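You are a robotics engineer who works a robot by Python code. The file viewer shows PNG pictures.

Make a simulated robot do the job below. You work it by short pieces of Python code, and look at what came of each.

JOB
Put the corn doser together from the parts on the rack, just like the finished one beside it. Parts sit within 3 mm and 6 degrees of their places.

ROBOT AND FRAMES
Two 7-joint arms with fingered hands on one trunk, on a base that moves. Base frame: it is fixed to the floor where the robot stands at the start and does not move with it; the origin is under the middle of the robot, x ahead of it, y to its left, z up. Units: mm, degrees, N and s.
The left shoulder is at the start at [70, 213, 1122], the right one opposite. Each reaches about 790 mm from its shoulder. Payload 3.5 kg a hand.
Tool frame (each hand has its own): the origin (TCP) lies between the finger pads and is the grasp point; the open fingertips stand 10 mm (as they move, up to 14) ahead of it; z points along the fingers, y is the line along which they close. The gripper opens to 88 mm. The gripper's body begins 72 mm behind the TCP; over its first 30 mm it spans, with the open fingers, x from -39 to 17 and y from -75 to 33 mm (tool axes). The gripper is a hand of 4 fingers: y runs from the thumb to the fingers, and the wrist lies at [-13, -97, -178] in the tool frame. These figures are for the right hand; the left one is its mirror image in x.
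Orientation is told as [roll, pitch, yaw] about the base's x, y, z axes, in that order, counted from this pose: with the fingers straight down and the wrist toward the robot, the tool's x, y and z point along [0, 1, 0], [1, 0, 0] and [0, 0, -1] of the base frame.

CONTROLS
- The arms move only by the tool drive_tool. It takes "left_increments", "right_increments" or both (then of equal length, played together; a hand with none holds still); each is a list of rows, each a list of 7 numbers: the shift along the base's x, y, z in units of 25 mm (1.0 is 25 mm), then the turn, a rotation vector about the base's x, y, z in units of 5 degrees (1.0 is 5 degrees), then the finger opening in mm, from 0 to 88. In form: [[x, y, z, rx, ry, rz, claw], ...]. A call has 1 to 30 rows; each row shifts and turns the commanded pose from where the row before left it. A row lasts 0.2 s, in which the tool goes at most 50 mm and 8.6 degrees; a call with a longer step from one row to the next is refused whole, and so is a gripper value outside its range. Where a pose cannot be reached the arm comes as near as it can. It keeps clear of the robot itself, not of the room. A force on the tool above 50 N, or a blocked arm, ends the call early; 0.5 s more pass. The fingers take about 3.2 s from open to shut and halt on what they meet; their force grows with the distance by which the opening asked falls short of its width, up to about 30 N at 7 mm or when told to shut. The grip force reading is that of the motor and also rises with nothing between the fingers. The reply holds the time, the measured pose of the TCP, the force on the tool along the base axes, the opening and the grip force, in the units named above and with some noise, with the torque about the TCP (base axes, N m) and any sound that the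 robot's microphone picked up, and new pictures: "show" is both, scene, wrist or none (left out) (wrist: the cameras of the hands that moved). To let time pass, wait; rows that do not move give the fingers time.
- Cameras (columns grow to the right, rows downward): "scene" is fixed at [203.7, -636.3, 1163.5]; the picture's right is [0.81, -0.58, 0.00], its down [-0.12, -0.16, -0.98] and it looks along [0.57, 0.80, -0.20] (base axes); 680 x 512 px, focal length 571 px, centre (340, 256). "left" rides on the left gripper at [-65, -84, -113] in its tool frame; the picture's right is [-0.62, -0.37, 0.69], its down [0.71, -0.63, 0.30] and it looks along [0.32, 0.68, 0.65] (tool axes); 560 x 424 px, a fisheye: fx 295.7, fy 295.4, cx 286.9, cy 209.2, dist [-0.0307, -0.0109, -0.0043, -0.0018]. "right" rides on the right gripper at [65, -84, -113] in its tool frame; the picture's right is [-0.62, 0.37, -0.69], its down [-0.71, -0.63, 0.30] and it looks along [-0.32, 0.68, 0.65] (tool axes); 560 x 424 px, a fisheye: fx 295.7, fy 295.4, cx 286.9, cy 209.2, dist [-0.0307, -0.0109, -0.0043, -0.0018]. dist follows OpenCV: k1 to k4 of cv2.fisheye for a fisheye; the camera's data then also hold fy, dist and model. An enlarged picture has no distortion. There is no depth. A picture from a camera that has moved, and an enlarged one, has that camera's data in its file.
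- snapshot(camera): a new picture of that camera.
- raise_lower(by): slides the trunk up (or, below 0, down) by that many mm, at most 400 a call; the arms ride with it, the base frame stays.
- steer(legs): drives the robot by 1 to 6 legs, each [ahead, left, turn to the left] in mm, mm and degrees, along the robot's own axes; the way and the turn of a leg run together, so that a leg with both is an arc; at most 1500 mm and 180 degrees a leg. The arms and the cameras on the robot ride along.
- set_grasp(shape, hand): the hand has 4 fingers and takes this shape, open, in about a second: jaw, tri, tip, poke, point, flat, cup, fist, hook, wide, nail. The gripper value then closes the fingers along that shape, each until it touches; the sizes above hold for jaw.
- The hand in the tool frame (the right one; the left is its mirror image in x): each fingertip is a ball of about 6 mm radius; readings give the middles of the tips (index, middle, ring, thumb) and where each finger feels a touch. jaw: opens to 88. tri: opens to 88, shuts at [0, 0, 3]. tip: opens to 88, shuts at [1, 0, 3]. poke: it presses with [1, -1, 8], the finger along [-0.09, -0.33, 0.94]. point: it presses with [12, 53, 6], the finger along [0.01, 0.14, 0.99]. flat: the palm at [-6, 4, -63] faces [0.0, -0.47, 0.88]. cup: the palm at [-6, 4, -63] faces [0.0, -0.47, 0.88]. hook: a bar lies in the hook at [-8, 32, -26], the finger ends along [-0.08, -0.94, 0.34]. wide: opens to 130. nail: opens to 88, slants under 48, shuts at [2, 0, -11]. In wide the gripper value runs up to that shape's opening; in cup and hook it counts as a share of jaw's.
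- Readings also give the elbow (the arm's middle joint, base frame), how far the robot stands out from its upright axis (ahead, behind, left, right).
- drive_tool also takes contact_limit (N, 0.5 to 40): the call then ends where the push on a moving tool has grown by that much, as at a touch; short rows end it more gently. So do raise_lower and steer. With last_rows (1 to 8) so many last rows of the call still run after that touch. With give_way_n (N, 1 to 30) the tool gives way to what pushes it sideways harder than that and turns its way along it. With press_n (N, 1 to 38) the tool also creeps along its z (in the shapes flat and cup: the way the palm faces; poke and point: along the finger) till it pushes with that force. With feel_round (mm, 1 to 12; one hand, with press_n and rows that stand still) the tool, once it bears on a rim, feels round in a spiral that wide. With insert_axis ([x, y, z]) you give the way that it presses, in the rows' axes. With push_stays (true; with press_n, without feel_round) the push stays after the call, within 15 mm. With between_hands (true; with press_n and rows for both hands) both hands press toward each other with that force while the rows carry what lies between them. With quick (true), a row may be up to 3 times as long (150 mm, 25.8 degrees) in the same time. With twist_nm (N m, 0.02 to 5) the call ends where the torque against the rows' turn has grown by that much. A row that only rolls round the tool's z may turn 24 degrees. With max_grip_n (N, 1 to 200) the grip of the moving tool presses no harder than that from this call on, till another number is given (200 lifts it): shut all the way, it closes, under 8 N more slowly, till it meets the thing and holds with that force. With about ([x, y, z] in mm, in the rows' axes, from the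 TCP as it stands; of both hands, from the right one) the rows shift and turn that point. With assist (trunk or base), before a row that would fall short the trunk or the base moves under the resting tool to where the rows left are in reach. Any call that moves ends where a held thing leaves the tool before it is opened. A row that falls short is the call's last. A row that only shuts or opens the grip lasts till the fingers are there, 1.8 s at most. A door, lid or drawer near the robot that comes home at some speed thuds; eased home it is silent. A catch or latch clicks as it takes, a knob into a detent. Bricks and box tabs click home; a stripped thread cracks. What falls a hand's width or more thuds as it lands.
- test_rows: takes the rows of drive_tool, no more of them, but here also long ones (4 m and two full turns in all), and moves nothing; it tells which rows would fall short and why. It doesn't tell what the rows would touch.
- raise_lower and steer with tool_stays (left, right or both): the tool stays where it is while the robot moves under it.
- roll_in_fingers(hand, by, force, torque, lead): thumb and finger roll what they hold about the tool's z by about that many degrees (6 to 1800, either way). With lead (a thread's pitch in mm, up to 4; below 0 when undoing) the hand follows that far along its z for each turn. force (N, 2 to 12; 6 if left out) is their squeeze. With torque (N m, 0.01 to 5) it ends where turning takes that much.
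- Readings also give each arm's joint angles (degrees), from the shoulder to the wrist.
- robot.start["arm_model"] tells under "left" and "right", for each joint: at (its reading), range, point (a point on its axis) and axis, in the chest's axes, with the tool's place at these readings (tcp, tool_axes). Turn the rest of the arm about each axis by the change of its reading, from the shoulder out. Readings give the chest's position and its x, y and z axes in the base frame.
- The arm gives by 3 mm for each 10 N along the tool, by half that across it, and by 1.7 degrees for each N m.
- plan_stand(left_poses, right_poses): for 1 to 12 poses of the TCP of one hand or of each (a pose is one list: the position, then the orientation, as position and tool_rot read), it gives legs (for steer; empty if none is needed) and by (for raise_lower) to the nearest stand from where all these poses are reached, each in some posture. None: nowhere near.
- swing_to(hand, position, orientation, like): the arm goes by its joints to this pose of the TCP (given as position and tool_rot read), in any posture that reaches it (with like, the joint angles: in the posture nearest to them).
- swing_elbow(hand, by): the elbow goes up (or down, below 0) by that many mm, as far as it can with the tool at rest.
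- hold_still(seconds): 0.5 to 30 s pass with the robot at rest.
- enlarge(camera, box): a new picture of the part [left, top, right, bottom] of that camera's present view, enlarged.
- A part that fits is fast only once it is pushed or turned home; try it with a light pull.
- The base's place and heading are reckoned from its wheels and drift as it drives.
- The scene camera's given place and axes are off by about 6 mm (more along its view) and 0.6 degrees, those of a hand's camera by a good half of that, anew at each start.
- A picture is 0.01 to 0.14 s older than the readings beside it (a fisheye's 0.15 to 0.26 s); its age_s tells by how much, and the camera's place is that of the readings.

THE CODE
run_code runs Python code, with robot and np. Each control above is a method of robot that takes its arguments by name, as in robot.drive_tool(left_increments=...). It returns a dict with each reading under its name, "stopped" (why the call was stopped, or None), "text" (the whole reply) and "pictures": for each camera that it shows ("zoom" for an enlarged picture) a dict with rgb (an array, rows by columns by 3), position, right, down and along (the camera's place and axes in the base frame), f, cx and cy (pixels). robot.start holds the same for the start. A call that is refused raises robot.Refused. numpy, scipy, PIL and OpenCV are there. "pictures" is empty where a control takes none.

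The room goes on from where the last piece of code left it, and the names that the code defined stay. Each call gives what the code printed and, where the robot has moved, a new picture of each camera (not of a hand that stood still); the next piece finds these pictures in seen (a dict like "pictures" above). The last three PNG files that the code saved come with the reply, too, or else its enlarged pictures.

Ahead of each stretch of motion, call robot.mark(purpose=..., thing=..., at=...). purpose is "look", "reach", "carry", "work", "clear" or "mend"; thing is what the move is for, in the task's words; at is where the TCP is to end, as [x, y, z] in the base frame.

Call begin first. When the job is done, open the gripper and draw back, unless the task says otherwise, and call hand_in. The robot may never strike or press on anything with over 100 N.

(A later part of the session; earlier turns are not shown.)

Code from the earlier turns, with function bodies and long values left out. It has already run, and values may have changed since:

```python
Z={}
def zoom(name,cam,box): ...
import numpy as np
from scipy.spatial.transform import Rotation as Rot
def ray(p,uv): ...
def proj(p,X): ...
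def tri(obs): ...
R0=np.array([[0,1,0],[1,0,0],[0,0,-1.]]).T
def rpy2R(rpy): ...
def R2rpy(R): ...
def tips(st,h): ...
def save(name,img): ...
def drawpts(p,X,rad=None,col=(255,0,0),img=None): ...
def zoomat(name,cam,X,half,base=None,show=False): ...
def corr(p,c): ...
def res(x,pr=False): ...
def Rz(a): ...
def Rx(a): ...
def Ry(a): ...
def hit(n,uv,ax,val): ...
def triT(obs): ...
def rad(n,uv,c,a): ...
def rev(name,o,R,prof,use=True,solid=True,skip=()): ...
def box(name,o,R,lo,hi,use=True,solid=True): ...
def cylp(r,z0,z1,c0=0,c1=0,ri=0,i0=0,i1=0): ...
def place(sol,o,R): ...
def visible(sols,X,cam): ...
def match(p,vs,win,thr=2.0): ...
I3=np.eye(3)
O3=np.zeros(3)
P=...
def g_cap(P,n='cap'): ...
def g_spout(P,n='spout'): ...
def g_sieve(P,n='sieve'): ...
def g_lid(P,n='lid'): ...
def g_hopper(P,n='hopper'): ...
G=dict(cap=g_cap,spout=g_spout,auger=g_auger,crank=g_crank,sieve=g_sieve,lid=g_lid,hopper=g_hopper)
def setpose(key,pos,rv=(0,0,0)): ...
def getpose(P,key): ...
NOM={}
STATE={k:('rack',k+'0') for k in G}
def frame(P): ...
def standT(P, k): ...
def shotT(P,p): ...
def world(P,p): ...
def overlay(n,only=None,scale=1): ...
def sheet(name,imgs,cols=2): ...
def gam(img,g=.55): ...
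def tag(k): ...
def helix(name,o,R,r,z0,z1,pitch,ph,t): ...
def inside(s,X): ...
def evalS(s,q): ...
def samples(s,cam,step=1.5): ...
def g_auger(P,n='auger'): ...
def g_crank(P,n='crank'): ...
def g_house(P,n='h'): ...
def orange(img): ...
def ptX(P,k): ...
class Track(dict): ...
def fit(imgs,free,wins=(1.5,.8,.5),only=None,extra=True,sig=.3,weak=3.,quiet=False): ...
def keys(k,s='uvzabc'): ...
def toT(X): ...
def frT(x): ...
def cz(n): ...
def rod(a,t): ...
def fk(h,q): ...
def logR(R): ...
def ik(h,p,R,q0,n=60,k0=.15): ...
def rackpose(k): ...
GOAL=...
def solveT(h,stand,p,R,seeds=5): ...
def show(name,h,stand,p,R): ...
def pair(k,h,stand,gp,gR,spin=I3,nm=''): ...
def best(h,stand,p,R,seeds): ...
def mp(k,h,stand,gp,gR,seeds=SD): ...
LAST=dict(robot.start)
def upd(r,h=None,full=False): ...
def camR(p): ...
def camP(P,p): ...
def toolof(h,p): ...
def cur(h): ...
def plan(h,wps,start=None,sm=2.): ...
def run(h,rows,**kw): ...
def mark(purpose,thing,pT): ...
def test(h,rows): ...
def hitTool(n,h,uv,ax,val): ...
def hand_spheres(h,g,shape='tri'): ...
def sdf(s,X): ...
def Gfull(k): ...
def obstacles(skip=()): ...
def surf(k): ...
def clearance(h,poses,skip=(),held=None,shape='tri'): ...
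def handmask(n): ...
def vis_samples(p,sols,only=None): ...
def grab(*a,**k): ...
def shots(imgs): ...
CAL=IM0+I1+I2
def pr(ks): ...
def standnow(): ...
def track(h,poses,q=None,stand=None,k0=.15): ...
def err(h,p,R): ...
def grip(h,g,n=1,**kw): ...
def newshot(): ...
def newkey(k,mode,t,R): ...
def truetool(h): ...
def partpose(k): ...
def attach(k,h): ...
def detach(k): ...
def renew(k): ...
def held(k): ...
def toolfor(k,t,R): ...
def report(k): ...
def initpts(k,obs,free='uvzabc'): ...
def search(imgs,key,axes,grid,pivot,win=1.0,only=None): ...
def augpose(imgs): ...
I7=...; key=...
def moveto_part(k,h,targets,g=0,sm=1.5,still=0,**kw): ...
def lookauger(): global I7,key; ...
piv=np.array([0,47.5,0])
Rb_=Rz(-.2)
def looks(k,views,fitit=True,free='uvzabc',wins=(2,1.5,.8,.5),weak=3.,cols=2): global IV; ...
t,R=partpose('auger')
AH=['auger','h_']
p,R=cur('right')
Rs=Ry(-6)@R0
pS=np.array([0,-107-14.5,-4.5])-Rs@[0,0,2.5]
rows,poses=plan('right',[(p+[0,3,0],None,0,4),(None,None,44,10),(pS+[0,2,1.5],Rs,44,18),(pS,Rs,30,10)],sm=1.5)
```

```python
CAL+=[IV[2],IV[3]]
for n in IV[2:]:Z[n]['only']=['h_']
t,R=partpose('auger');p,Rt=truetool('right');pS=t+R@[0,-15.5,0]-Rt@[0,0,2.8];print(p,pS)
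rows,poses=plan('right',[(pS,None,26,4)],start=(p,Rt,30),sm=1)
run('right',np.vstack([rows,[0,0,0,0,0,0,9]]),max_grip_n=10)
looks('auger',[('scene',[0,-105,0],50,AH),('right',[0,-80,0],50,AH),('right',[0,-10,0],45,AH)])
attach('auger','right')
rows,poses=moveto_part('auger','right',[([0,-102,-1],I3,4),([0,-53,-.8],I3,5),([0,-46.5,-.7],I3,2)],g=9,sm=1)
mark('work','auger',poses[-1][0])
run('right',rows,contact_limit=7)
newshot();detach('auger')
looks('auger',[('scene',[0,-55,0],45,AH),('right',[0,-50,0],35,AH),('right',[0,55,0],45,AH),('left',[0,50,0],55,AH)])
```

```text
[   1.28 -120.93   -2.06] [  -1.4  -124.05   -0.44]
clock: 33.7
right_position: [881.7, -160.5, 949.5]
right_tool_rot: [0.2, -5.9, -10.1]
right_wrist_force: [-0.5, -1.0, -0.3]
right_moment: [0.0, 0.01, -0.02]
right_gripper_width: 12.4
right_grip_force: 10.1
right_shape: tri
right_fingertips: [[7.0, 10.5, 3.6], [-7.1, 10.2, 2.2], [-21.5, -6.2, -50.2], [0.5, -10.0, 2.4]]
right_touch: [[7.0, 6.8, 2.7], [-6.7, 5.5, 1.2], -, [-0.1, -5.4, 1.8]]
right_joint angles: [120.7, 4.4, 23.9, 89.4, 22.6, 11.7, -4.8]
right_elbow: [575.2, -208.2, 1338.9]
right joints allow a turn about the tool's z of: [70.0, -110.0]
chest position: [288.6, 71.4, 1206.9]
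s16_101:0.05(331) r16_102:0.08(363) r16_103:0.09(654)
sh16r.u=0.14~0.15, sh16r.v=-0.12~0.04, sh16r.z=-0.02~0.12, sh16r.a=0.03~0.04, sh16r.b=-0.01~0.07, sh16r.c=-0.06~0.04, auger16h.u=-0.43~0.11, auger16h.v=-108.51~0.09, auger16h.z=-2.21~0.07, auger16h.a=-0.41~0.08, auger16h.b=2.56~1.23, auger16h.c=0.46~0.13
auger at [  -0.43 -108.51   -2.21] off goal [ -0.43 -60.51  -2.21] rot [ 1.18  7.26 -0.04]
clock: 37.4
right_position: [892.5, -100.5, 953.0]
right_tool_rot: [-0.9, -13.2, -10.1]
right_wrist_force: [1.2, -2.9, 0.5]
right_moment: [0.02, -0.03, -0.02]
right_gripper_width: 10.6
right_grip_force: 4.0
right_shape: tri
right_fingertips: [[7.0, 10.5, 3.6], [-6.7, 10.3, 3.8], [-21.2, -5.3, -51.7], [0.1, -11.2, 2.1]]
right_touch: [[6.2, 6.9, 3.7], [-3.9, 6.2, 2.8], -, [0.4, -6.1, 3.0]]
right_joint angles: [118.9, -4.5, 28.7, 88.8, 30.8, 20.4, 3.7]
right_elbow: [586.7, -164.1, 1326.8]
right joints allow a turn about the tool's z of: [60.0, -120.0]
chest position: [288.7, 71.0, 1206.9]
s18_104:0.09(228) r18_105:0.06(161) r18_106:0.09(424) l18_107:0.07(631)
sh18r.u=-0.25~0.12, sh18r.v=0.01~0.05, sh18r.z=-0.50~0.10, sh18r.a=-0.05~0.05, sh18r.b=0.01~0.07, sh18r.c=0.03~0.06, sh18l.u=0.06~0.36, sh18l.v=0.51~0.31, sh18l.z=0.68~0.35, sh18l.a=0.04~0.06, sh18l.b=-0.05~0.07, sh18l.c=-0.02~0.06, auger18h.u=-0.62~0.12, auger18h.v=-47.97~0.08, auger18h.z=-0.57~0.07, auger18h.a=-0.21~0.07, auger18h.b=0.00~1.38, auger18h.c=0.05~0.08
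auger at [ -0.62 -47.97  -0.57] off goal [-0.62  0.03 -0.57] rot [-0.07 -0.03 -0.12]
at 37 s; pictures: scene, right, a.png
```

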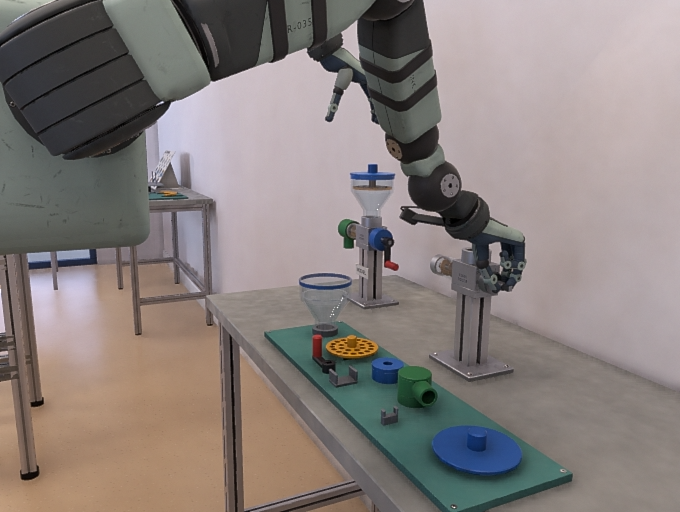

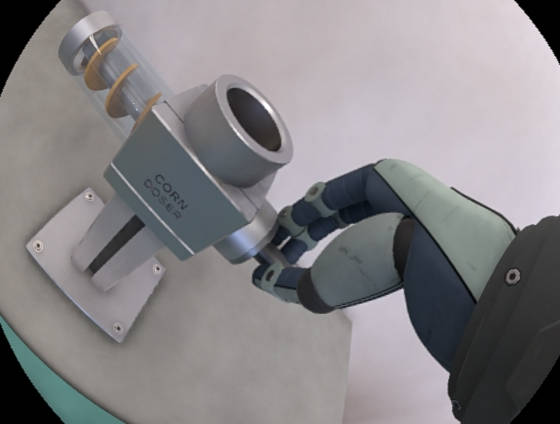

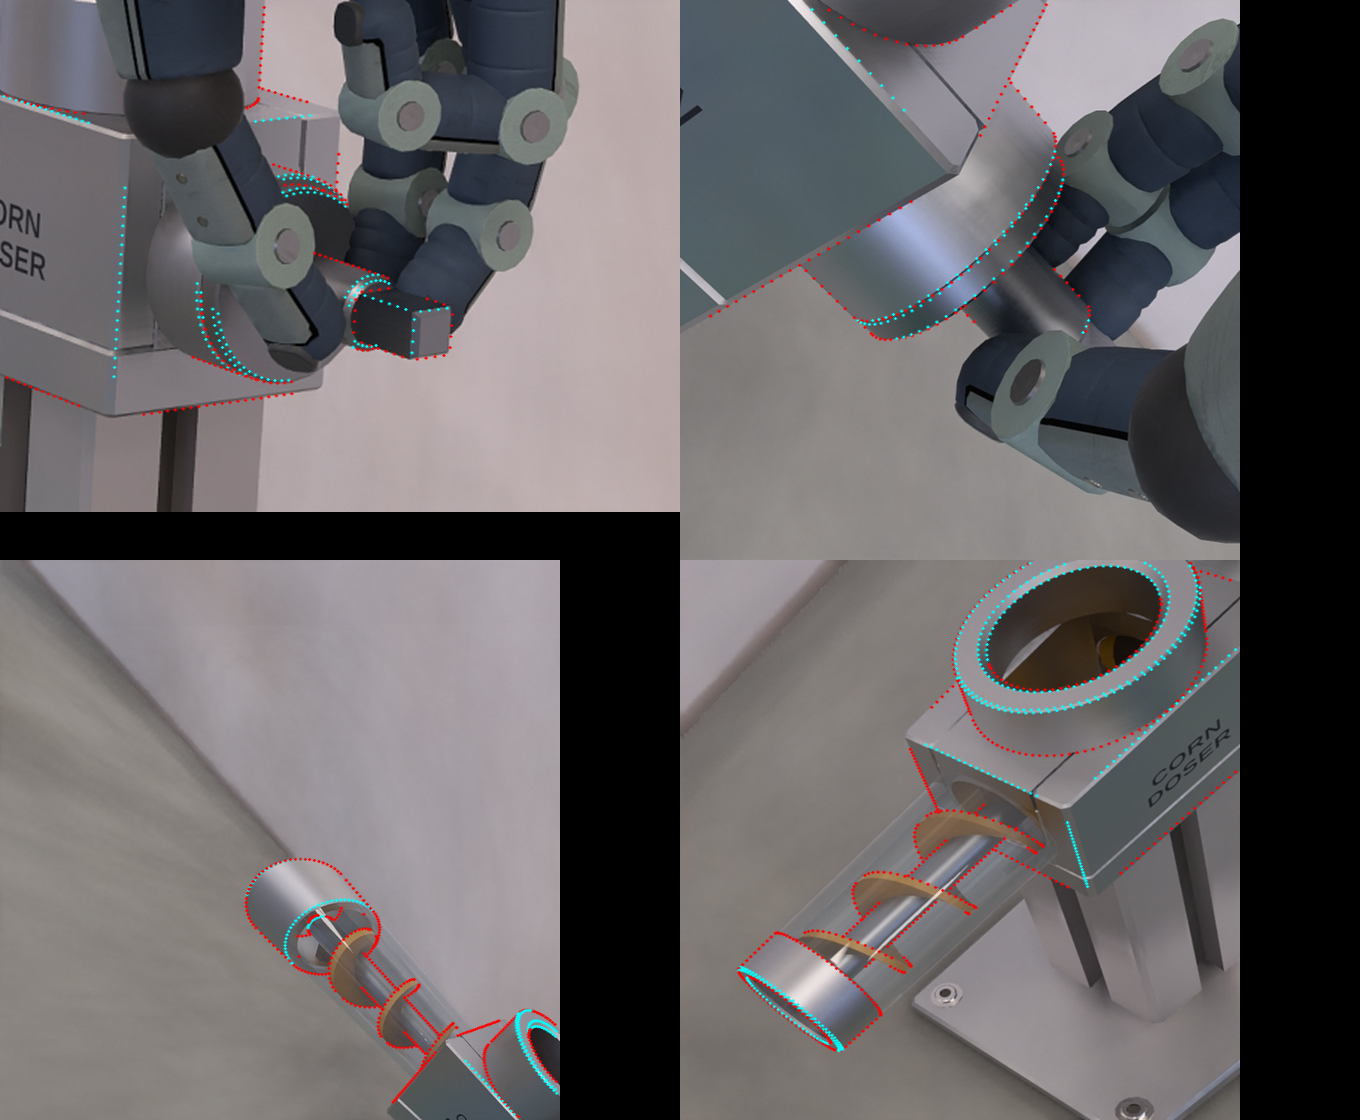

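```python
for n in IV[1:]:Z[n]['only']=['h_']
CAL+=IV[1:]
p,R=cur('right')
t,Rp=rackpose('cap');Rc=Rz(10)@R0;gc=t+[0,0,16]-Rc@[0,.4,0]
rowsA,posesA=plan('right',[(p+[0,-1.5,0],None,26,4),(p+[-8,-12,32],None,40,16)],sm=1.5)
rows,poses=plan('right',[(p+[0,-1.5,0],None,26,4),(p+[-8,-12,32],None,36,16),(p+[-80,-10,30],None,50,30),(gc+[0,-8,80],Rc,60,36),(gc+[0,0,28],Rc,60,24)],sm=2)
clearance('right',poses);track('right',poses);test('right',rows);
```

```text
-2:auger_sh -2:auger_sh 0:auger_sh 3:auger_col 4:auger_col 9:auger_col 17:auger_col 21:auger_col 27:auger_col 35:h_blk 44:h_blk 51:h_blk 67:spout 57:cap 36:cap 20:cap 15:cap
margins [22, 25, 27, 28, 30, 31, 33, 35, 32, 29, 29, 30, 30, 28, 27, 27, 27] end [ 99.   5.  53. 105.  50.  36.  -4.]
16 rows: every row is in reach
right fingertips at the last pose, as now bent (base frame): [[755.0, -10.0, 851.0], [754.0, -24.0, 851.0], [739.0, -38.0, 906.0], [733.0, -17.0, 852.0]]
at 37 s; pictures: scene
```

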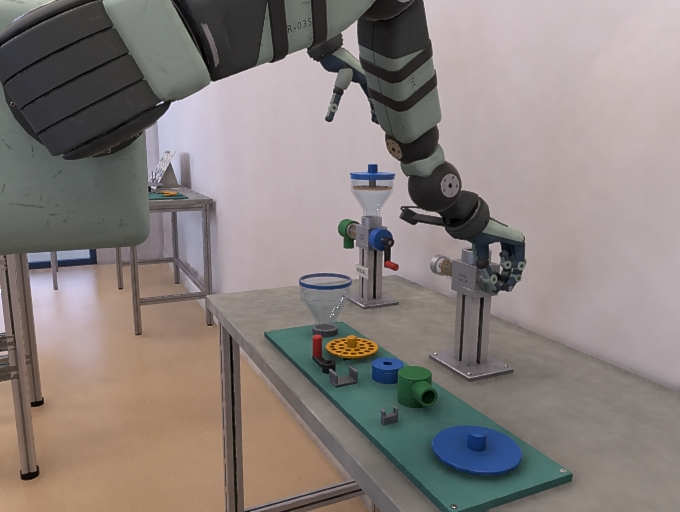

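```python
def still(rows,n=1): return np.vstack([rows]+[[0,0,0,0,0,0,rows[-1][6]]]*n)
mark('clear','auger',p);grip('right',24)
rows,poses=plan('right',[(p+[-7,-14,30],None,34,16),(p+[-80,-12,30],None,48,30),(gc+[0,-8,80],Rc,60,36),(gc+[0,0,22],Rc,60,24),(gc,Rc,60,11)],sm=2)
clearance('right',poses)
mark('reach','blue bearing cap',gc);run('right',still(rows))
newshot();IV=[grab('right',t+[0,0,15],50),grab('right',[-200,85,-122],50)]
fit(IV,shots(IV),wins=(2,1,.5),extra=False);CAL+=IV;print(truetool('right')[0]-gc)
sheet('a',[drawpts(cz(n),tips(LAST,'right'),6,(0,255,0),overlay(n)) for n in (IV[0],grab('scene',gc,50))])
```

```text
clock: 39.0
right_position: [891.9, -98.9, 953.2]
right_tool_rot: [-0.9, -13.2, -10.0]
right_wrist_force: [0.5, -0.4, 0.5]
right_mean force: [0.21, -0.74, 0.08]
right_moment: [0.01, 0.0, 0.03]
right_gripper_width: 24.4
right_grip_force: 0.2
right_shape: tri
right_fingertips: [[6.5, 18.2, 3.4], [-7.4, 17.8, 3.1], [-20.7, -6.5, -47.7], [0.6, -20.0, 2.1]]
right_joint angles: [118.9, -4.5, 28.7, 88.9, 30.7, 20.4, 3.7]
right_elbow: [586.7, -164.1, 1326.8]
right joints allow a turn about the tool's z of: [60.0, -120.0]
chest position: [287.7, 70.6, 1206.7]
1:auger_col 3:auger_col 10:auger_col 19:auger_col 23:auger_col 31:auger_col 39:h_blk 46:h_blk 55:h_blk 65:spout 51:cap 29:cap 12:cap 6:cap 5:cap 5:cap
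clock: 42.3
right_position: [744.0, -16.3, 824.5]
right_tool_rot: [-0.1, 0.0, -0.1]
right_wrist_force: [0.2, -0.3, 0.9]
right_moment: [0.01, 0.0, -0.01]
right_gripper_width: 58.1
right_grip_force: 0.0
right_shape: tri
right_fingertips: [[8.3, 36.2, 3.3], [-7.8, 35.9, 3.3], [-20.7, -6.5, -47.7], [-1.0, -36.3, 2.2]]
right_joint angles: [108.2, -12.4, 30.9, 103.4, 31.9, 31.0, 10.3]
right_elbow: [602.9, -125.4, 1270.8]
right joints allow a turn about the tool's z of: [60.0, -190.0]
chest position: [287.6, 70.8, 1206.3]
r19_108:0.10(126) r19_109:0.09(633)
sh19r.u=-0.79~0.07, sh19r.v=-1.49~0.04, sh19r.z=1.09~0.08, sh19r.a=-0.09~0.04, sh19r.b=-0.00~0.06, sh19r.c=0.06~0.04
[-1.51  0.84 -0.05]
at 42 s; pictures: scene, right, a.png
```

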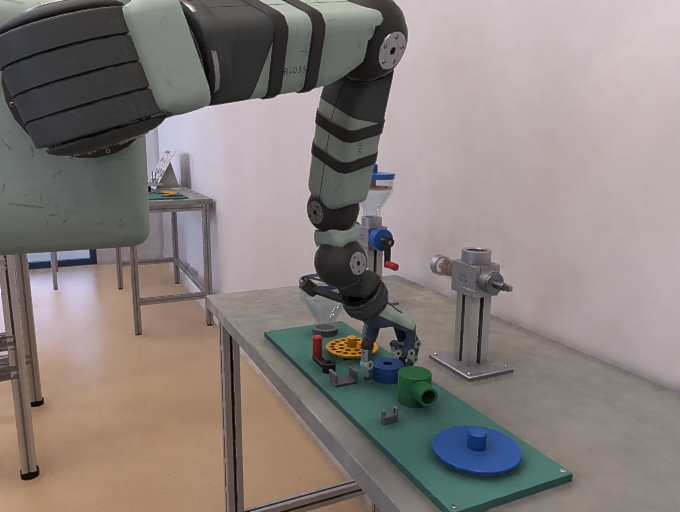

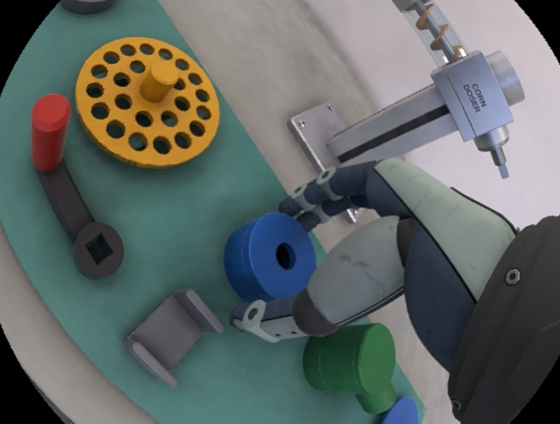

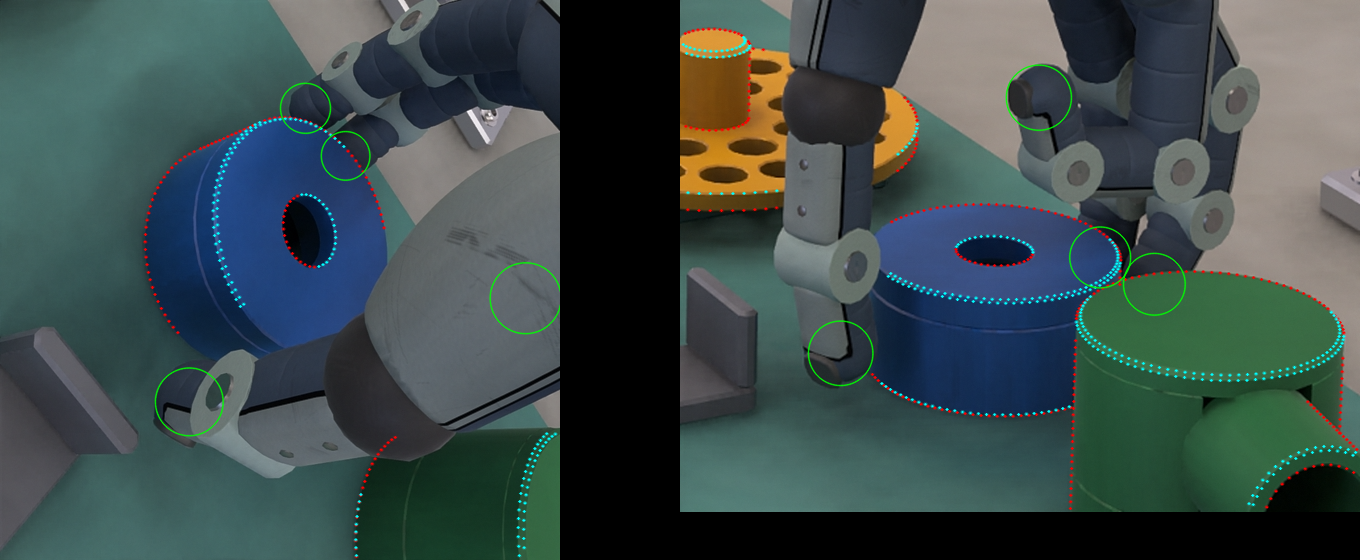

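```python
def row(dT=(0,0,0),rT=(0,0,0),g=0): Rf=frame(P)[1];return np.r_[Rf@np.array(dT,float)/25,Rf@np.array(rT,float)/5,g]
run('right',[row([1,-1.2,0],g=55),row(g=0),row(g=0)],max_grip_n=20)
newshot();newkey('cap','house',*rackpose('cap'))
looks('cap',[('right',t+[0,0,15],50),('scene',gc,50,['cap']),('right',[-200,85,-122],50),('left',gc,50)],free='uvzab')
# auger at rest
ka=renew('auger');IA=[grab('scene',[0,-55,0],40,AH),grab('left',[0,20,0],85,AH),grab('right',[0,-30,0],55,AH)]
fit(IA,keys(ka),wins=(1.5,.8,.5),extra=False);report('auger');sheet('b',[overlay(n) for n in IA[::2]])
attach('cap','right');print(held('cap'))
def spinfor(k,Rtool,axis=2):
    """goal orientation of a round part, spun so that the tool is nearest to Rtool"""
    Rg=GOAL[k][1];B=held(k)[2]
    return min((Rg@Rz(a) for a in np.arange(0,360,.25)),key=lambda R:-np.trace(R@B.T@Rtool.T))
Rcap=spinfor('cap',Ry(15)@Rx(90)@R0)
p0,Rc=cur('right');p1,R1=toolfor('cap',[0,-92,-.8],Rcap);print(R1@[-13,-97,-178],R1@[65,-84,-113])
def mid(Ra,Rb,s): return Rot.from_rotvec(s*logR(Rb@Ra.T)).as_matrix()@Ra
rows,poses=plan('right',[(p0+[0,0,25],Rc,0,12),(p0+[15,-15,75],mid(Rc,R1,.22),0,25),(p1+[-35,-22,0],mid(Rc,R1,.92),0,32),(p1,R1,0,18)],sm=2.5)
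clearance('right',poses,held=held('cap'));track('right',poses);test('right',rows);
```

```text
clock: 44.4
right_position: [745.9, -18.3, 825.2]
right_tool_rot: [-0.1, 0.0, -0.1]
right_wrist_force: [-0.1, -0.6, 0.5]
right_mean force: [0.12, 0.12, -0.2]
right_moment: [-0.02, -0.01, 0.01]
right_gripper_width: 37.0
right_grip_force: 20.0
right_shape: tri
right_fingertips: [[7.4, 27.1, 3.0], [-7.5, 26.7, 2.8], [-21.0, -5.7, -51.4], [0.5, -24.8, 3.3]]
right_touch: [[8.0, 24.0, 3.5], [-5.8, 23.2, 2.4], -, [1.1, -22.3, 2.5]]
right_joint angles: [108.3, -12.1, 30.6, 103.6, 31.5, 31.0, 9.9]
right_elbow: [603.9, -123.2, 1272.6]
right joints allow a turn about the tool's z of: [60.0, -190.0]
chest position: [287.5, 70.9, 1206.3]
r21_111:0.06(123) s21_112:0.09(94) r21_113:0.09(598) l21_114:0.04(54)
sh21l.u=-0.70~0.49, sh21l.v=0.21~0.49, sh21l.z=-0.06~0.74, sh21l.a=0.02~0.06, sh21l.b=0.04~0.07, sh21l.c=-0.03~0.08, sh21r.u=-0.06~0.09, sh21r.v=-1.84~0.06, sh21r.z=-0.49~0.09, sh21r.a=-0.05~0.04, sh21r.b=-0.00~0.06, sh21r.c=0.05~0.04, cap21h.u=-159.95~0.15, cap21h.v=-6.65~0.10, cap21h.z=-139.91~0.08, cap21h.a=-0.02~0.23, cap21h.b=-0.63~0.29
cap at [-159.95   -6.65 -139.91] off goal [-159.95   25.35 -139.91] rot [-90.02  -0.5   -0.5 ]
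s21_115:0.08(287) l21_116:0.34(668) r21_117:0.13(547)
auger21h.u=-0.19~0.08, auger21h.v=-47.83~0.06, auger21h.z=-0.58~0.04, auger21h.a=0.03~0.04, auger21h.b=-0.38~1.03, auger21h.c=0.21~0.07
auger at [ -0.19 -47.83  -0.58] off goal [-0.19  0.17 -0.58] rot [-0.04 -0.41  0.09]
('cap', array([ 1.48,  1.89, 14.47]), array([[-0.17,  0.98,  0.  ],
       [ 0.98,  0.17, -0.01],
       [-0.01, -0.  , -1.  ]]))
[ -95.17 -179.06   11.95] [ -63.13 -113.95   84.15]
6:rack/0:rack 8:rack/3:rack 14:rack/9:rack 26:rack/21:rack 41:rack/34:rack 48:spout/35:spout 52:spout/38:spout 56:spout/41:spout 60:spout/44:spout 61:auger_col/49:spout 57:auger_sq/57:spout 48:auger_sq/52:h_blk 44:auger_sq/46:auger_col 44:auger_sq/38:auger_sq 42:auger_sq/29:auger_sq 40:auger_sq/26:auger_sq 33:auger_sq/24:auger_sq 23:auger_sq/19:auger_sq 18:auger_sq/20:auger_sq 16:auger_sq/21:auger_sq
margins [18, 22, 24, 27, 32, 34, 33, 33, 35, 37, 41, 45, 49, 54, 60, 64, 60, 58, 57, 56] end [ 69.  37.  69.  62. -27. -27.   8.]
19 rows: every row is in reach
right fingertips at the last pose, as now bent (base frame): [[913.0, -148.0, 949.0], [908.0, -147.0, 935.0], [865.0, -195.0, 930.0], [862.0, -139.0, 955.0]]
at 44 s; pictures: scene, right, a.png, b.png
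```

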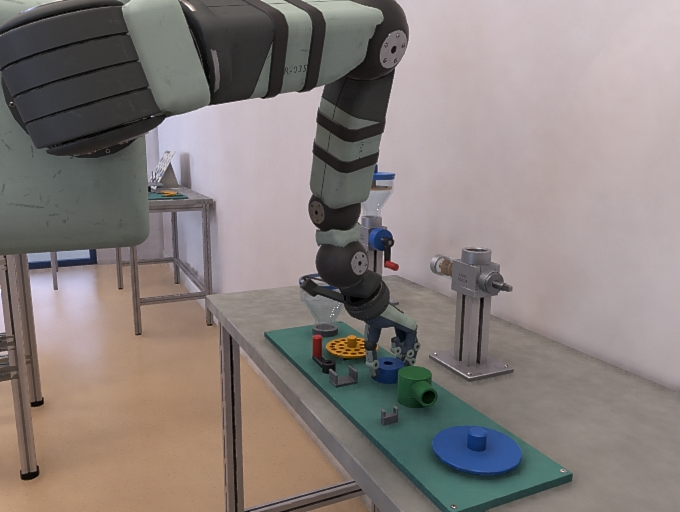

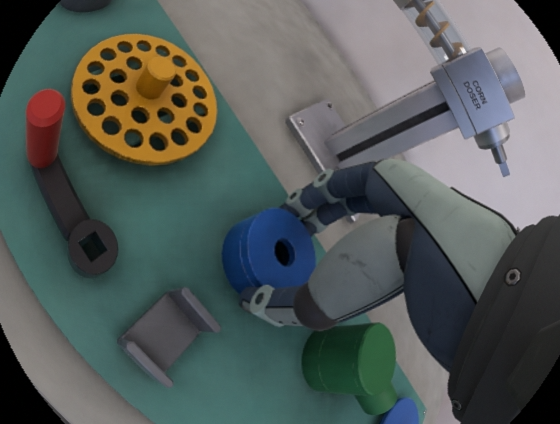

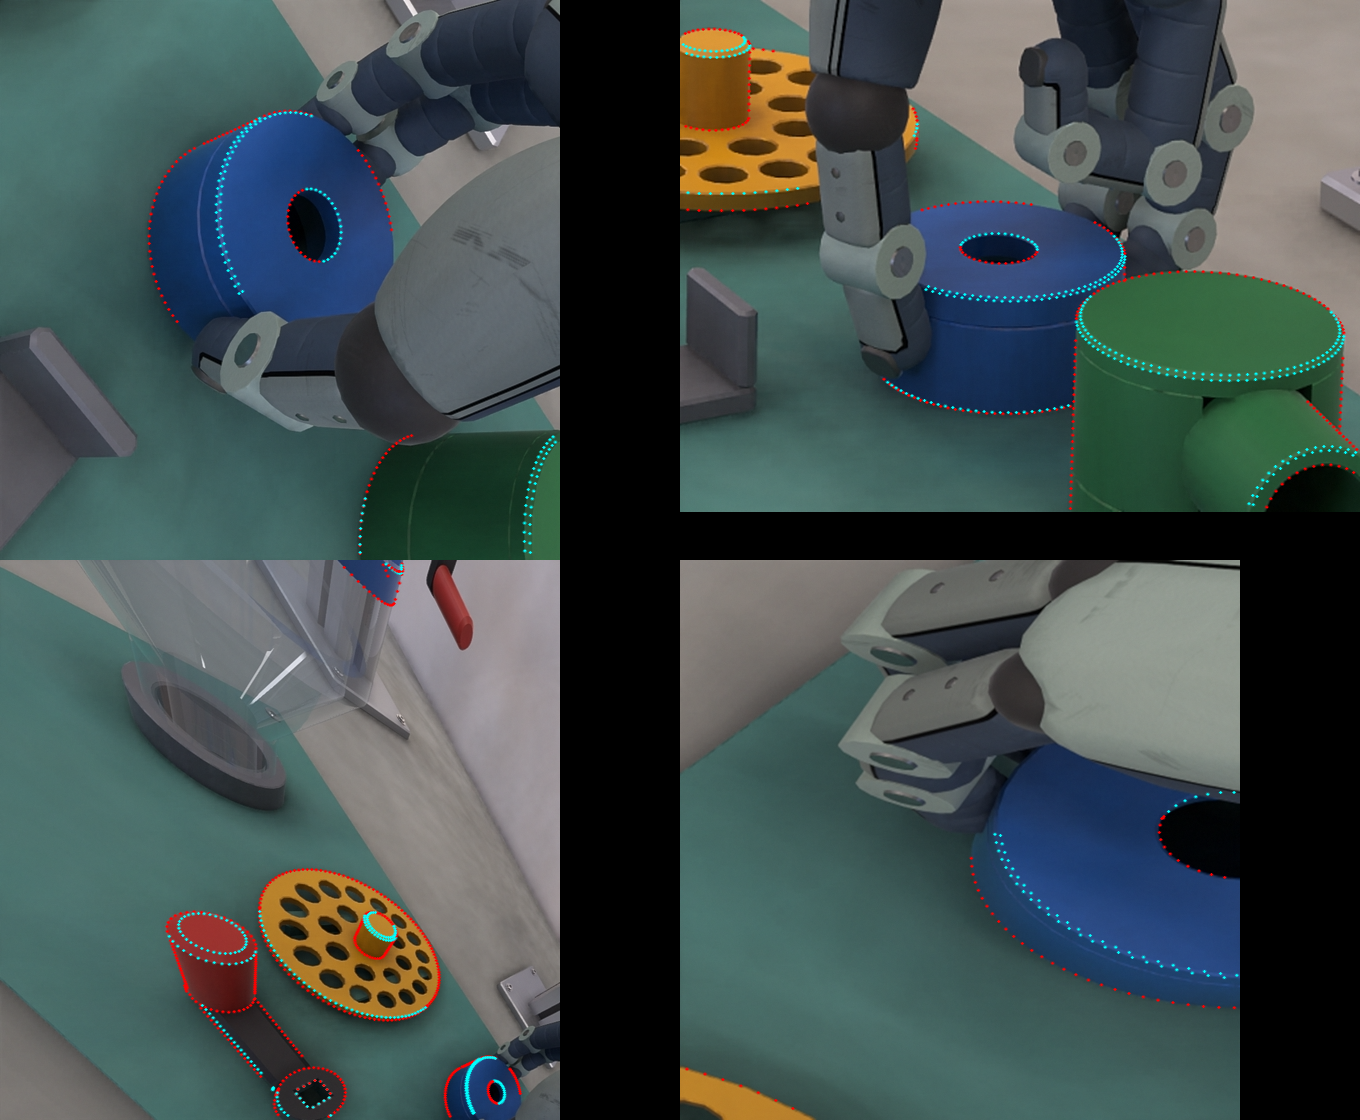

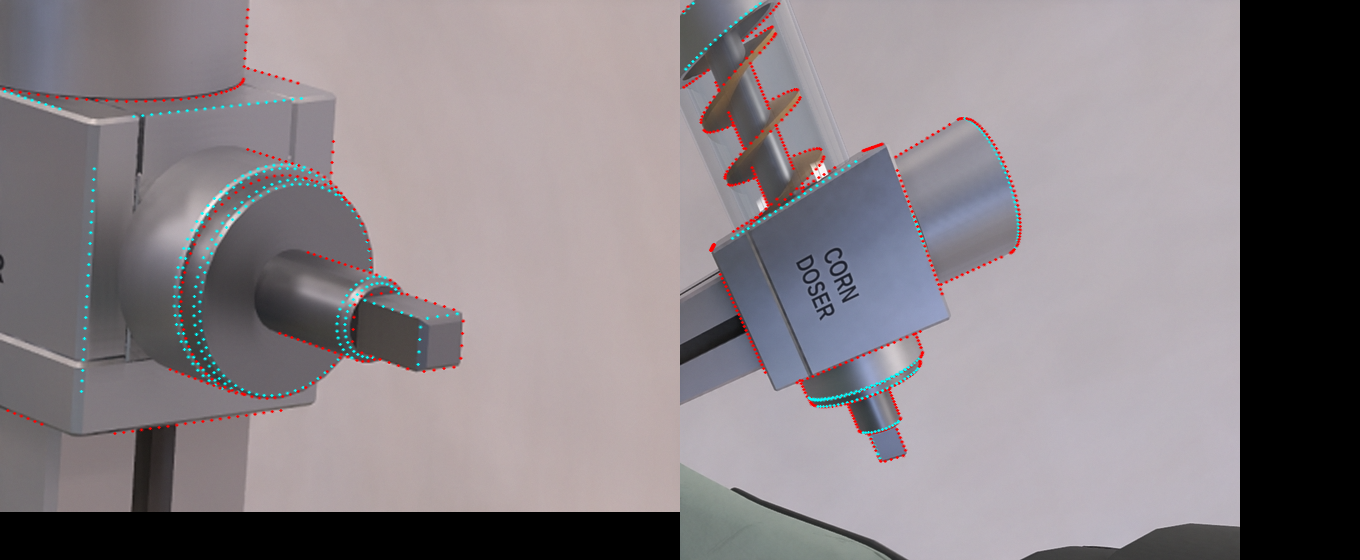

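```python
p2,R2=toolfor('cap',[0,-72,-.6],Rcap)
rows,poses=plan('right',[(p0+[0,0,25],Rc,0,12),(p0+[15,-15,75],mid(Rc,R1,.22),0,25),(p1+[-35,-18,0],mid(Rc,R1,.92),0,32),(p1+[0,-2,0],R1,0,18),(p2,R2,0,10)],sm=2.5)
clearance('right',poses,held=held('cap'))
mark('carry','blue bearing cap',toolfor('cap',[0,-32,0],Rcap)[0]);run('right',still(rows,2))
CH=['cap','h_','auger_col','auger_sh']
looks('cap',[('right',[0,-70,0],42,CH),('scene',[0,-60,0],50,CH),('right',[0,10,10],55,['h_']),('left',[0,-35,0],55,CH)],free='uvzab')
```

```text
6:rack/0:rack 8:rack/3:rack 15:rack/9:rack 26:rack/21:rack 41:rack/34:rack 48:spout/35:spout 52:spout/38:spout 56:spout/41:spout 60:spout/44:spout 60:auger_col/50:spout 56:auger_sq/58:spout 47:auger_sq/51:h_blk 43:auger_sq/44:auger_col 42:auger_sq/37:auger_sq 40:auger_sq/26:auger_sq 37:auger_sq/22:auger_sq 30:auger_sq/21:auger_sq 21:auger_sq/18:auger_sq 13:auger_sq/18:auger_sq 4:auger_sq/18:auger_sq -1:auger_sq/18:auger_sq -3:auger_sq/18:auger_sh
clock: 49.1
right_position: [888.3, -125.5, 947.8]
right_tool_rot: [90.2, 14.8, -9.7]
right_wrist_force: [0.5, 1.1, -1.1]
right_mean force: [-0.47, 0.09, -0.26]
right_moment: [0.02, -0.02, 0.01]
right_gripper_width: 36.3
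right_grip_force: 19.6
right_shape: tri
right_fingertips: [[7.4, 27.1, 3.0], [-7.5, 26.7, 2.8], [-20.8, -2.7, -54.9], [-0.4, -25.5, 2.2]]
right_touch: [[6.8, 24.3, 2.6], [-6.1, 23.1, 2.7], -, [0.9, -22.3, 2.0]]
right_joint angles: [76.2, 31.8, 49.4, 60.0, -42.5, -18.2, 20.5]
right_elbow: [536.5, -326.7, 1125.5]
right joints allow a turn about the tool's z of: [80.0, -30.0]
chest position: [286.5, 69.6, 1207.3]
r22_118:0.13(267) s22_119:0.15(78) r22_120:0.10(393) l22_121:0.07(602)
sh22l.u=0.38~0.37, sh22l.v=-0.83~0.30, sh22l.z=0.10~0.40, sh22l.a=0.01~0.06, sh22l.b=-0.01~0.07, sh22l.c=-0.02~0.06, sh22r.u=1.82~0.13, sh22r.v=-0.06~0.20, sh22r.z=0.75~0.10, sh22r.a=-0.01~0.05, sh22r.b=-0.09~0.06, sh22r.c=0.03~0.05, cap22r.u=2.03~0.12, cap22r.v=1.34~0.18, cap22r.z=13.93~0.19, cap22r.a=0.38~0.35, cap22r.b=0.34~0.34
cap at [  1.21 -73.36   0.69] off goal [  1.21 -41.36   0.69] rot [ 0.45 24.8   0.23]
at 49 s; pictures: scene, right, a.png
```

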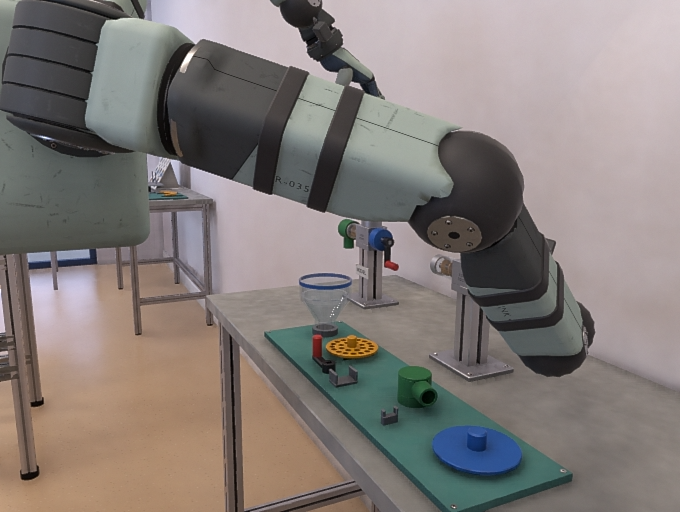

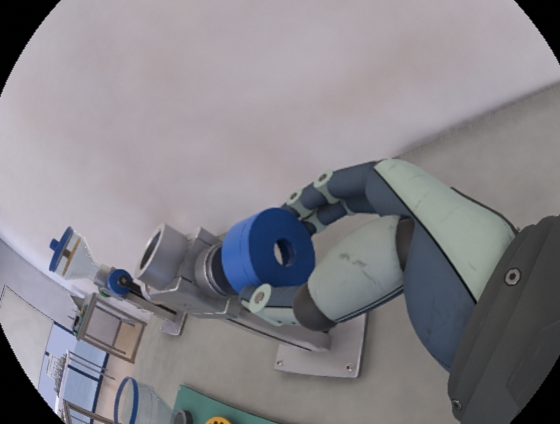

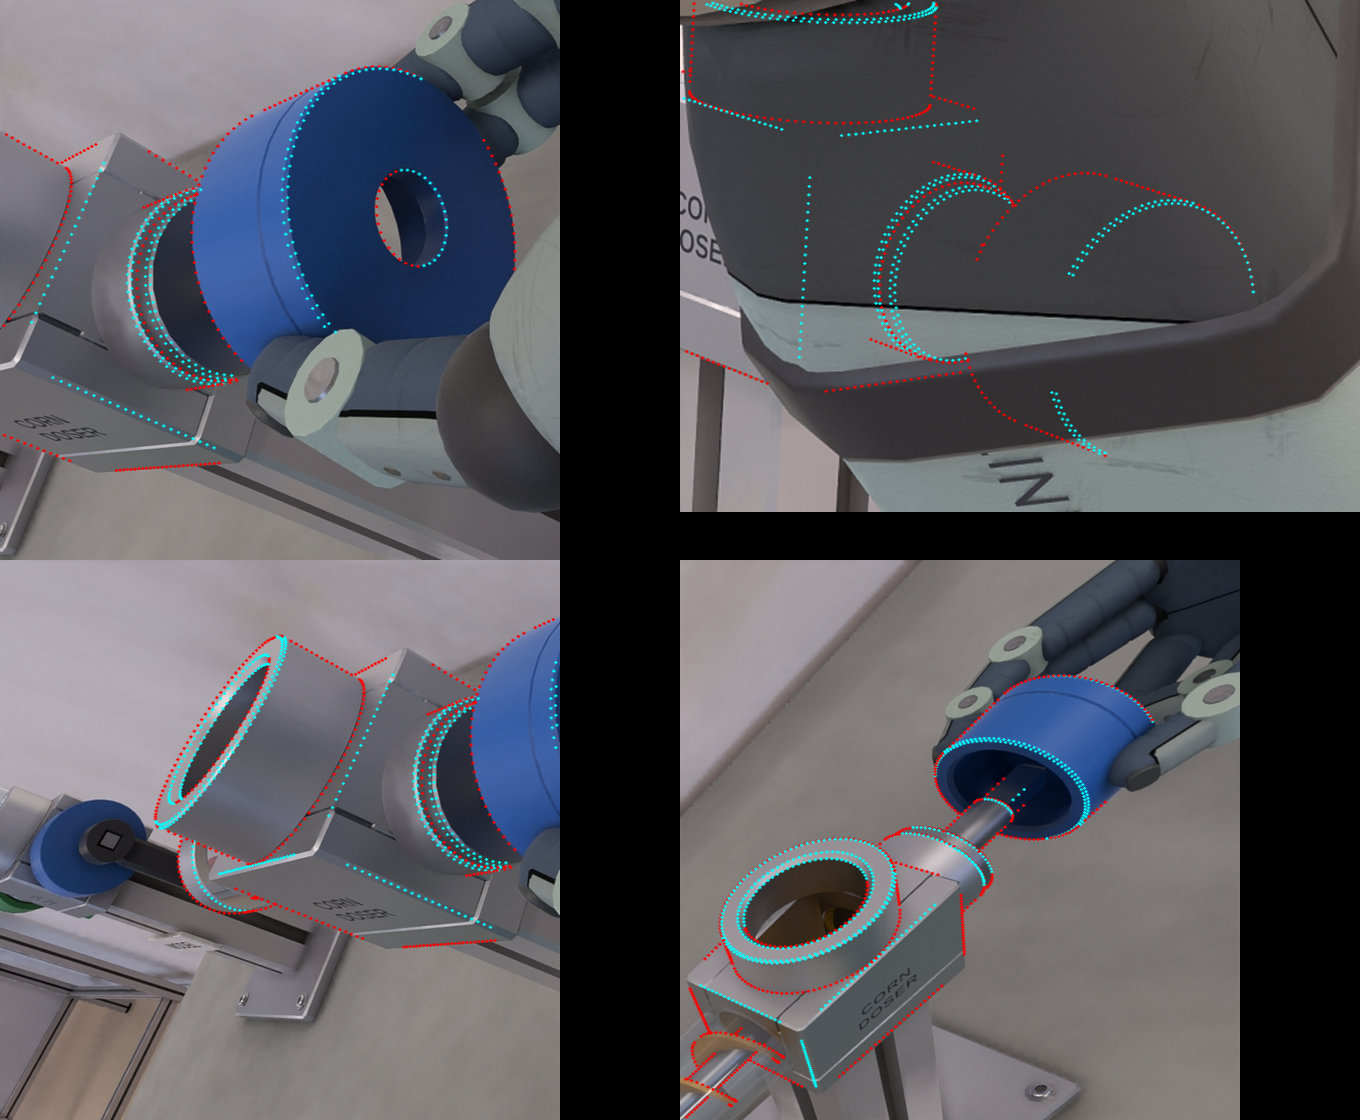

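```python
P['cap_ri']=18.5;P['cap_d']=16.5;P['cap_ch']=1.
def g_cap(P,n='cap'):
    r,h=P['cap_r'],P['cap_h']
    return [rev(n,O3,I3,[(P['cap_i'],P['cap_d']),(P['cap_ri'],P['cap_d']),(P['cap_ri'],1.2),(P['cap_ri']+P['cap_ch'],0),(r-.5,0),(r,.5),(r,h-.5),(r-.5,h),(P['cap_i'],h)],skip=(0,1,2))]
G['cap']=g_cap
IV=[IV[0],IV[2],IV[3],grab('left',[0,-75,0],32,CH)]
fit(IV,shots(IV)+keys(STATE['cap'][1],'uvzab')+['cap_ch'],wins=(1,.6,.4),extra=False);report('cap')
sheet('b',[gam(Z[IV[3]]['rgb']),overlay(IV[3])])
Rcap=spinfor('cap',truetool('right')[1])
rows,poses=moveto_part('cap','right',[([0,-69,-.4],Rcap,4),([0,-49.5,-.3],Rcap,5)],sm=1)
run('right',still(rows,1),contact_limit=5)
looks('cap',[('right',[0,-55,0],42,CH),('right',[0,10,10],55,['h_']),('left',[0,-30,0],50,CH),('left',[0,50,0],55,['h_'])],free='uvzab')
```

```text
r22_118:0.11(273) r22_120:0.10(382) l22_121:0.07(618) l22_122:0.06(344)
sh22l.u=0.46~0.34, sh22l.v=-0.90~0.28, sh22l.z=0.09~0.38, sh22l.a=0.02~0.05, sh22l.b=0.00~0.06, sh22l.c=-0.02~0.06, sh22r.u=1.90~0.13, sh22r.v=0.10~0.19, sh22r.z=0.71~0.10, sh22r.a=-0.00~0.05, sh22r.b=-0.09~0.06, sh22r.c=0.01~0.05, cap22r.u=2.06~0.10, cap22r.v=1.22~0.15, cap22r.z=13.79~0.18, cap22r.a=0.52~0.19, cap22r.b=0.30~0.20, cap_ch=1.05~0.12
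cap at [  1.15 -73.34   0.7 ] off goal [  1.15 -41.34   0.7 ] rot [ 0.42 24.8   0.35]
clock: 50.9
right_position: [892.5, -103.3, 948.0]
right_tool_rot: [89.8, 15.1, -9.8]
right_wrist_force: [-0.4, 0.0, -1.1]
right_moment: [-0.02, 0.02, -0.02]
right_gripper_width: 36.3
right_grip_force: 20.3
right_shape: tri
right_fingertips: [[7.4, 27.1, 3.0], [-7.5, 26.7, 2.8], [-20.8, -2.7, -54.9], [-0.4, -25.5, 2.2]]
right_touch: [[7.4, 24.5, 2.9], [-5.7, 23.8, 3.1], -, [0.9, -21.7, 2.5]]
right_joint angles: [77.0, 29.8, 49.0, 61.6, -40.9, -15.1, 19.7]
right_elbow: [543.7, -322.1, 1129.9]
right joints allow a turn about the tool's z of: [80.0, -30.0]
chest position: [286.6, 69.8, 1207.3]
r23_123:0.09(223) r23_124:0.09(389) l23_125:0.09(551) l23_126:0.10(486)
sh23r.u=0.78~0.14, sh23r.v=1.57~0.21, sh23r.z=0.21~0.10, sh23r.a=-0.00~0.05, sh23r.b=-0.11~0.06, sh23r.c=0.06~0.06, sh23l.u=0.41~0.31, sh23l.v=-0.98~0.26, sh23l.z=0.04~0.30, sh23l.a=0.01~0.05, sh23l.b=0.00~0.06, sh23l.c=-0.04~0.05, cap23r.u=2.68~0.13, cap23r.v=0.31~0.18, cap23r.z=12.80~0.19, cap23r.a=1.61~0.44, cap23r.b=1.52~0.44
cap at [ -0.55 -52.68   0.45] off goal [ -0.55 -20.68   0.45] rot [ 1.51 25.01  1.84]
at 51 s; pictures: scene, right, b.png, a.png
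```

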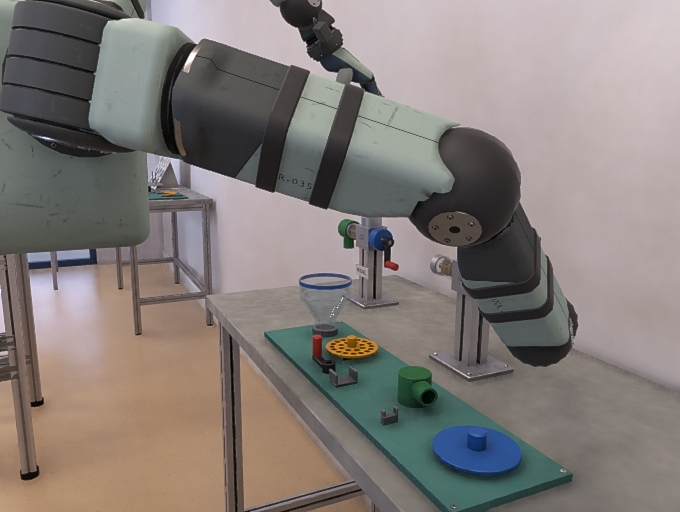

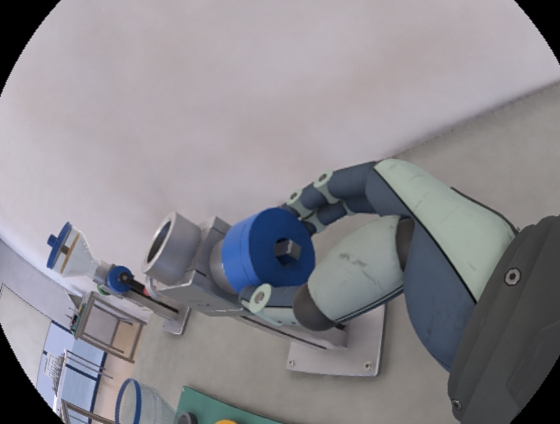

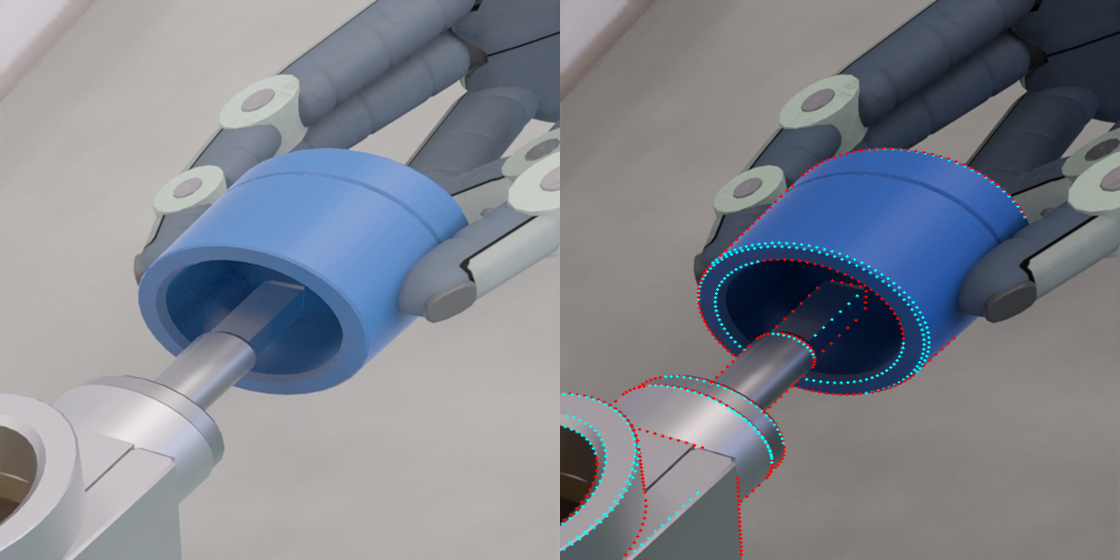

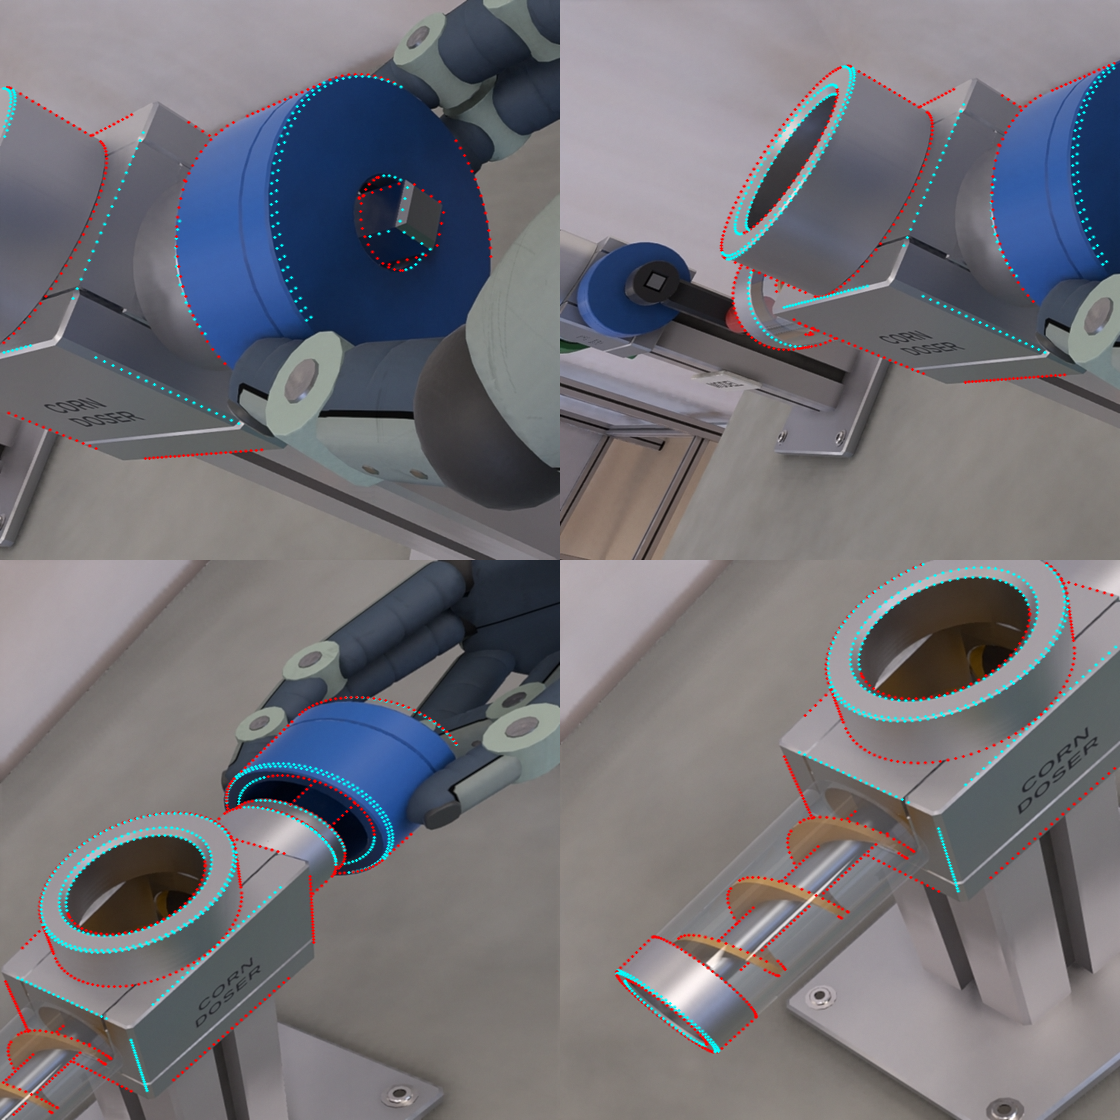

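```python
def looks(k,views,free='uvzab',wins=(1.2,.8,.5),weak=2.,cols=2):
    global IV
    newshot();key=renew(k);IV=[grab(*v) for v in views]
    for c in('right','left'):
        I=[n for n in IV if Z[n]['cam']==c]
        if I:
            try:fit(I,shots(I),wins=(2.5,1.5,.8),extra=False,quiet=True,only=['h_']+[q for q in STATE if STATE[q][0]=='rack' and Z[I[0]]['only'] is None])
            except Exception as e:print('prefit',e)
    fit(IV,shots(IV)+keys(key,free),wins=wins,extra=False,weak=weak)
    report(k);sheet('a',[overlay(n) for n in IV[:4]],cols)
key=STATE['cap'][1];setpose(key,getpose(P,'cap22r')[0]);NOM[key]=getpose(P,'cap22r')[1]
for k in keys('sh23r'):P[k]=P[k.replace('23','22')]
fit(IV[:2],keys('sh23r'),wins=(2,1,.5),extra=False);report('cap')
fit(IV,shots(IV)+keys(key,'uvzab'),wins=(1.2,.8,.5),extra=False,weak=.5);report('cap');sheet('b',[overlay(IV[0]),overlay(IV[2])])
```

```text
r23_123:0.08(235) r23_124:0.09(386)
sh23r.u=0.76~0.15, sh23r.v=1.64~0.22, sh23r.z=0.17~0.11, sh23r.a=0.01~0.06, sh23r.b=-0.10~0.06, sh23r.c=0.04~0.06
cap at [  0.14 -51.62  -0.42] off goal [  0.14 -19.62  -0.42] rot [-0.08 25.01  0.26]
r23_123:0.09(235) r23_124:0.06(391) l23_125:0.07(587) l23_126:0.10(486)
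sh23r.u=0.62~0.13, sh23r.v=1.44~0.18, sh23r.z=0.26~0.09, sh23r.a=-0.00~0.05, sh23r.b=-0.10~0.06, sh23r.c=0.03~0.05, sh23l.u=0.33~0.31, sh23l.v=-1.02~0.25, sh23l.z=-0.04~0.29, sh23l.a=0.01~0.05, sh23l.b=-0.01~0.06, sh23l.c=-0.02~0.05, cap23r.u=2.09~0.10, cap23r.v=1.28~0.14, cap23r.z=13.80~0.16, cap23r.a=0.00~0.25, cap23r.b=0.01~0.26
cap at [  0.1  -51.84  -0.32] off goal [  0.1  -19.84  -0.32] rot [-0.08 25.01  0.25]
at 51 s; pictures: b.png
```

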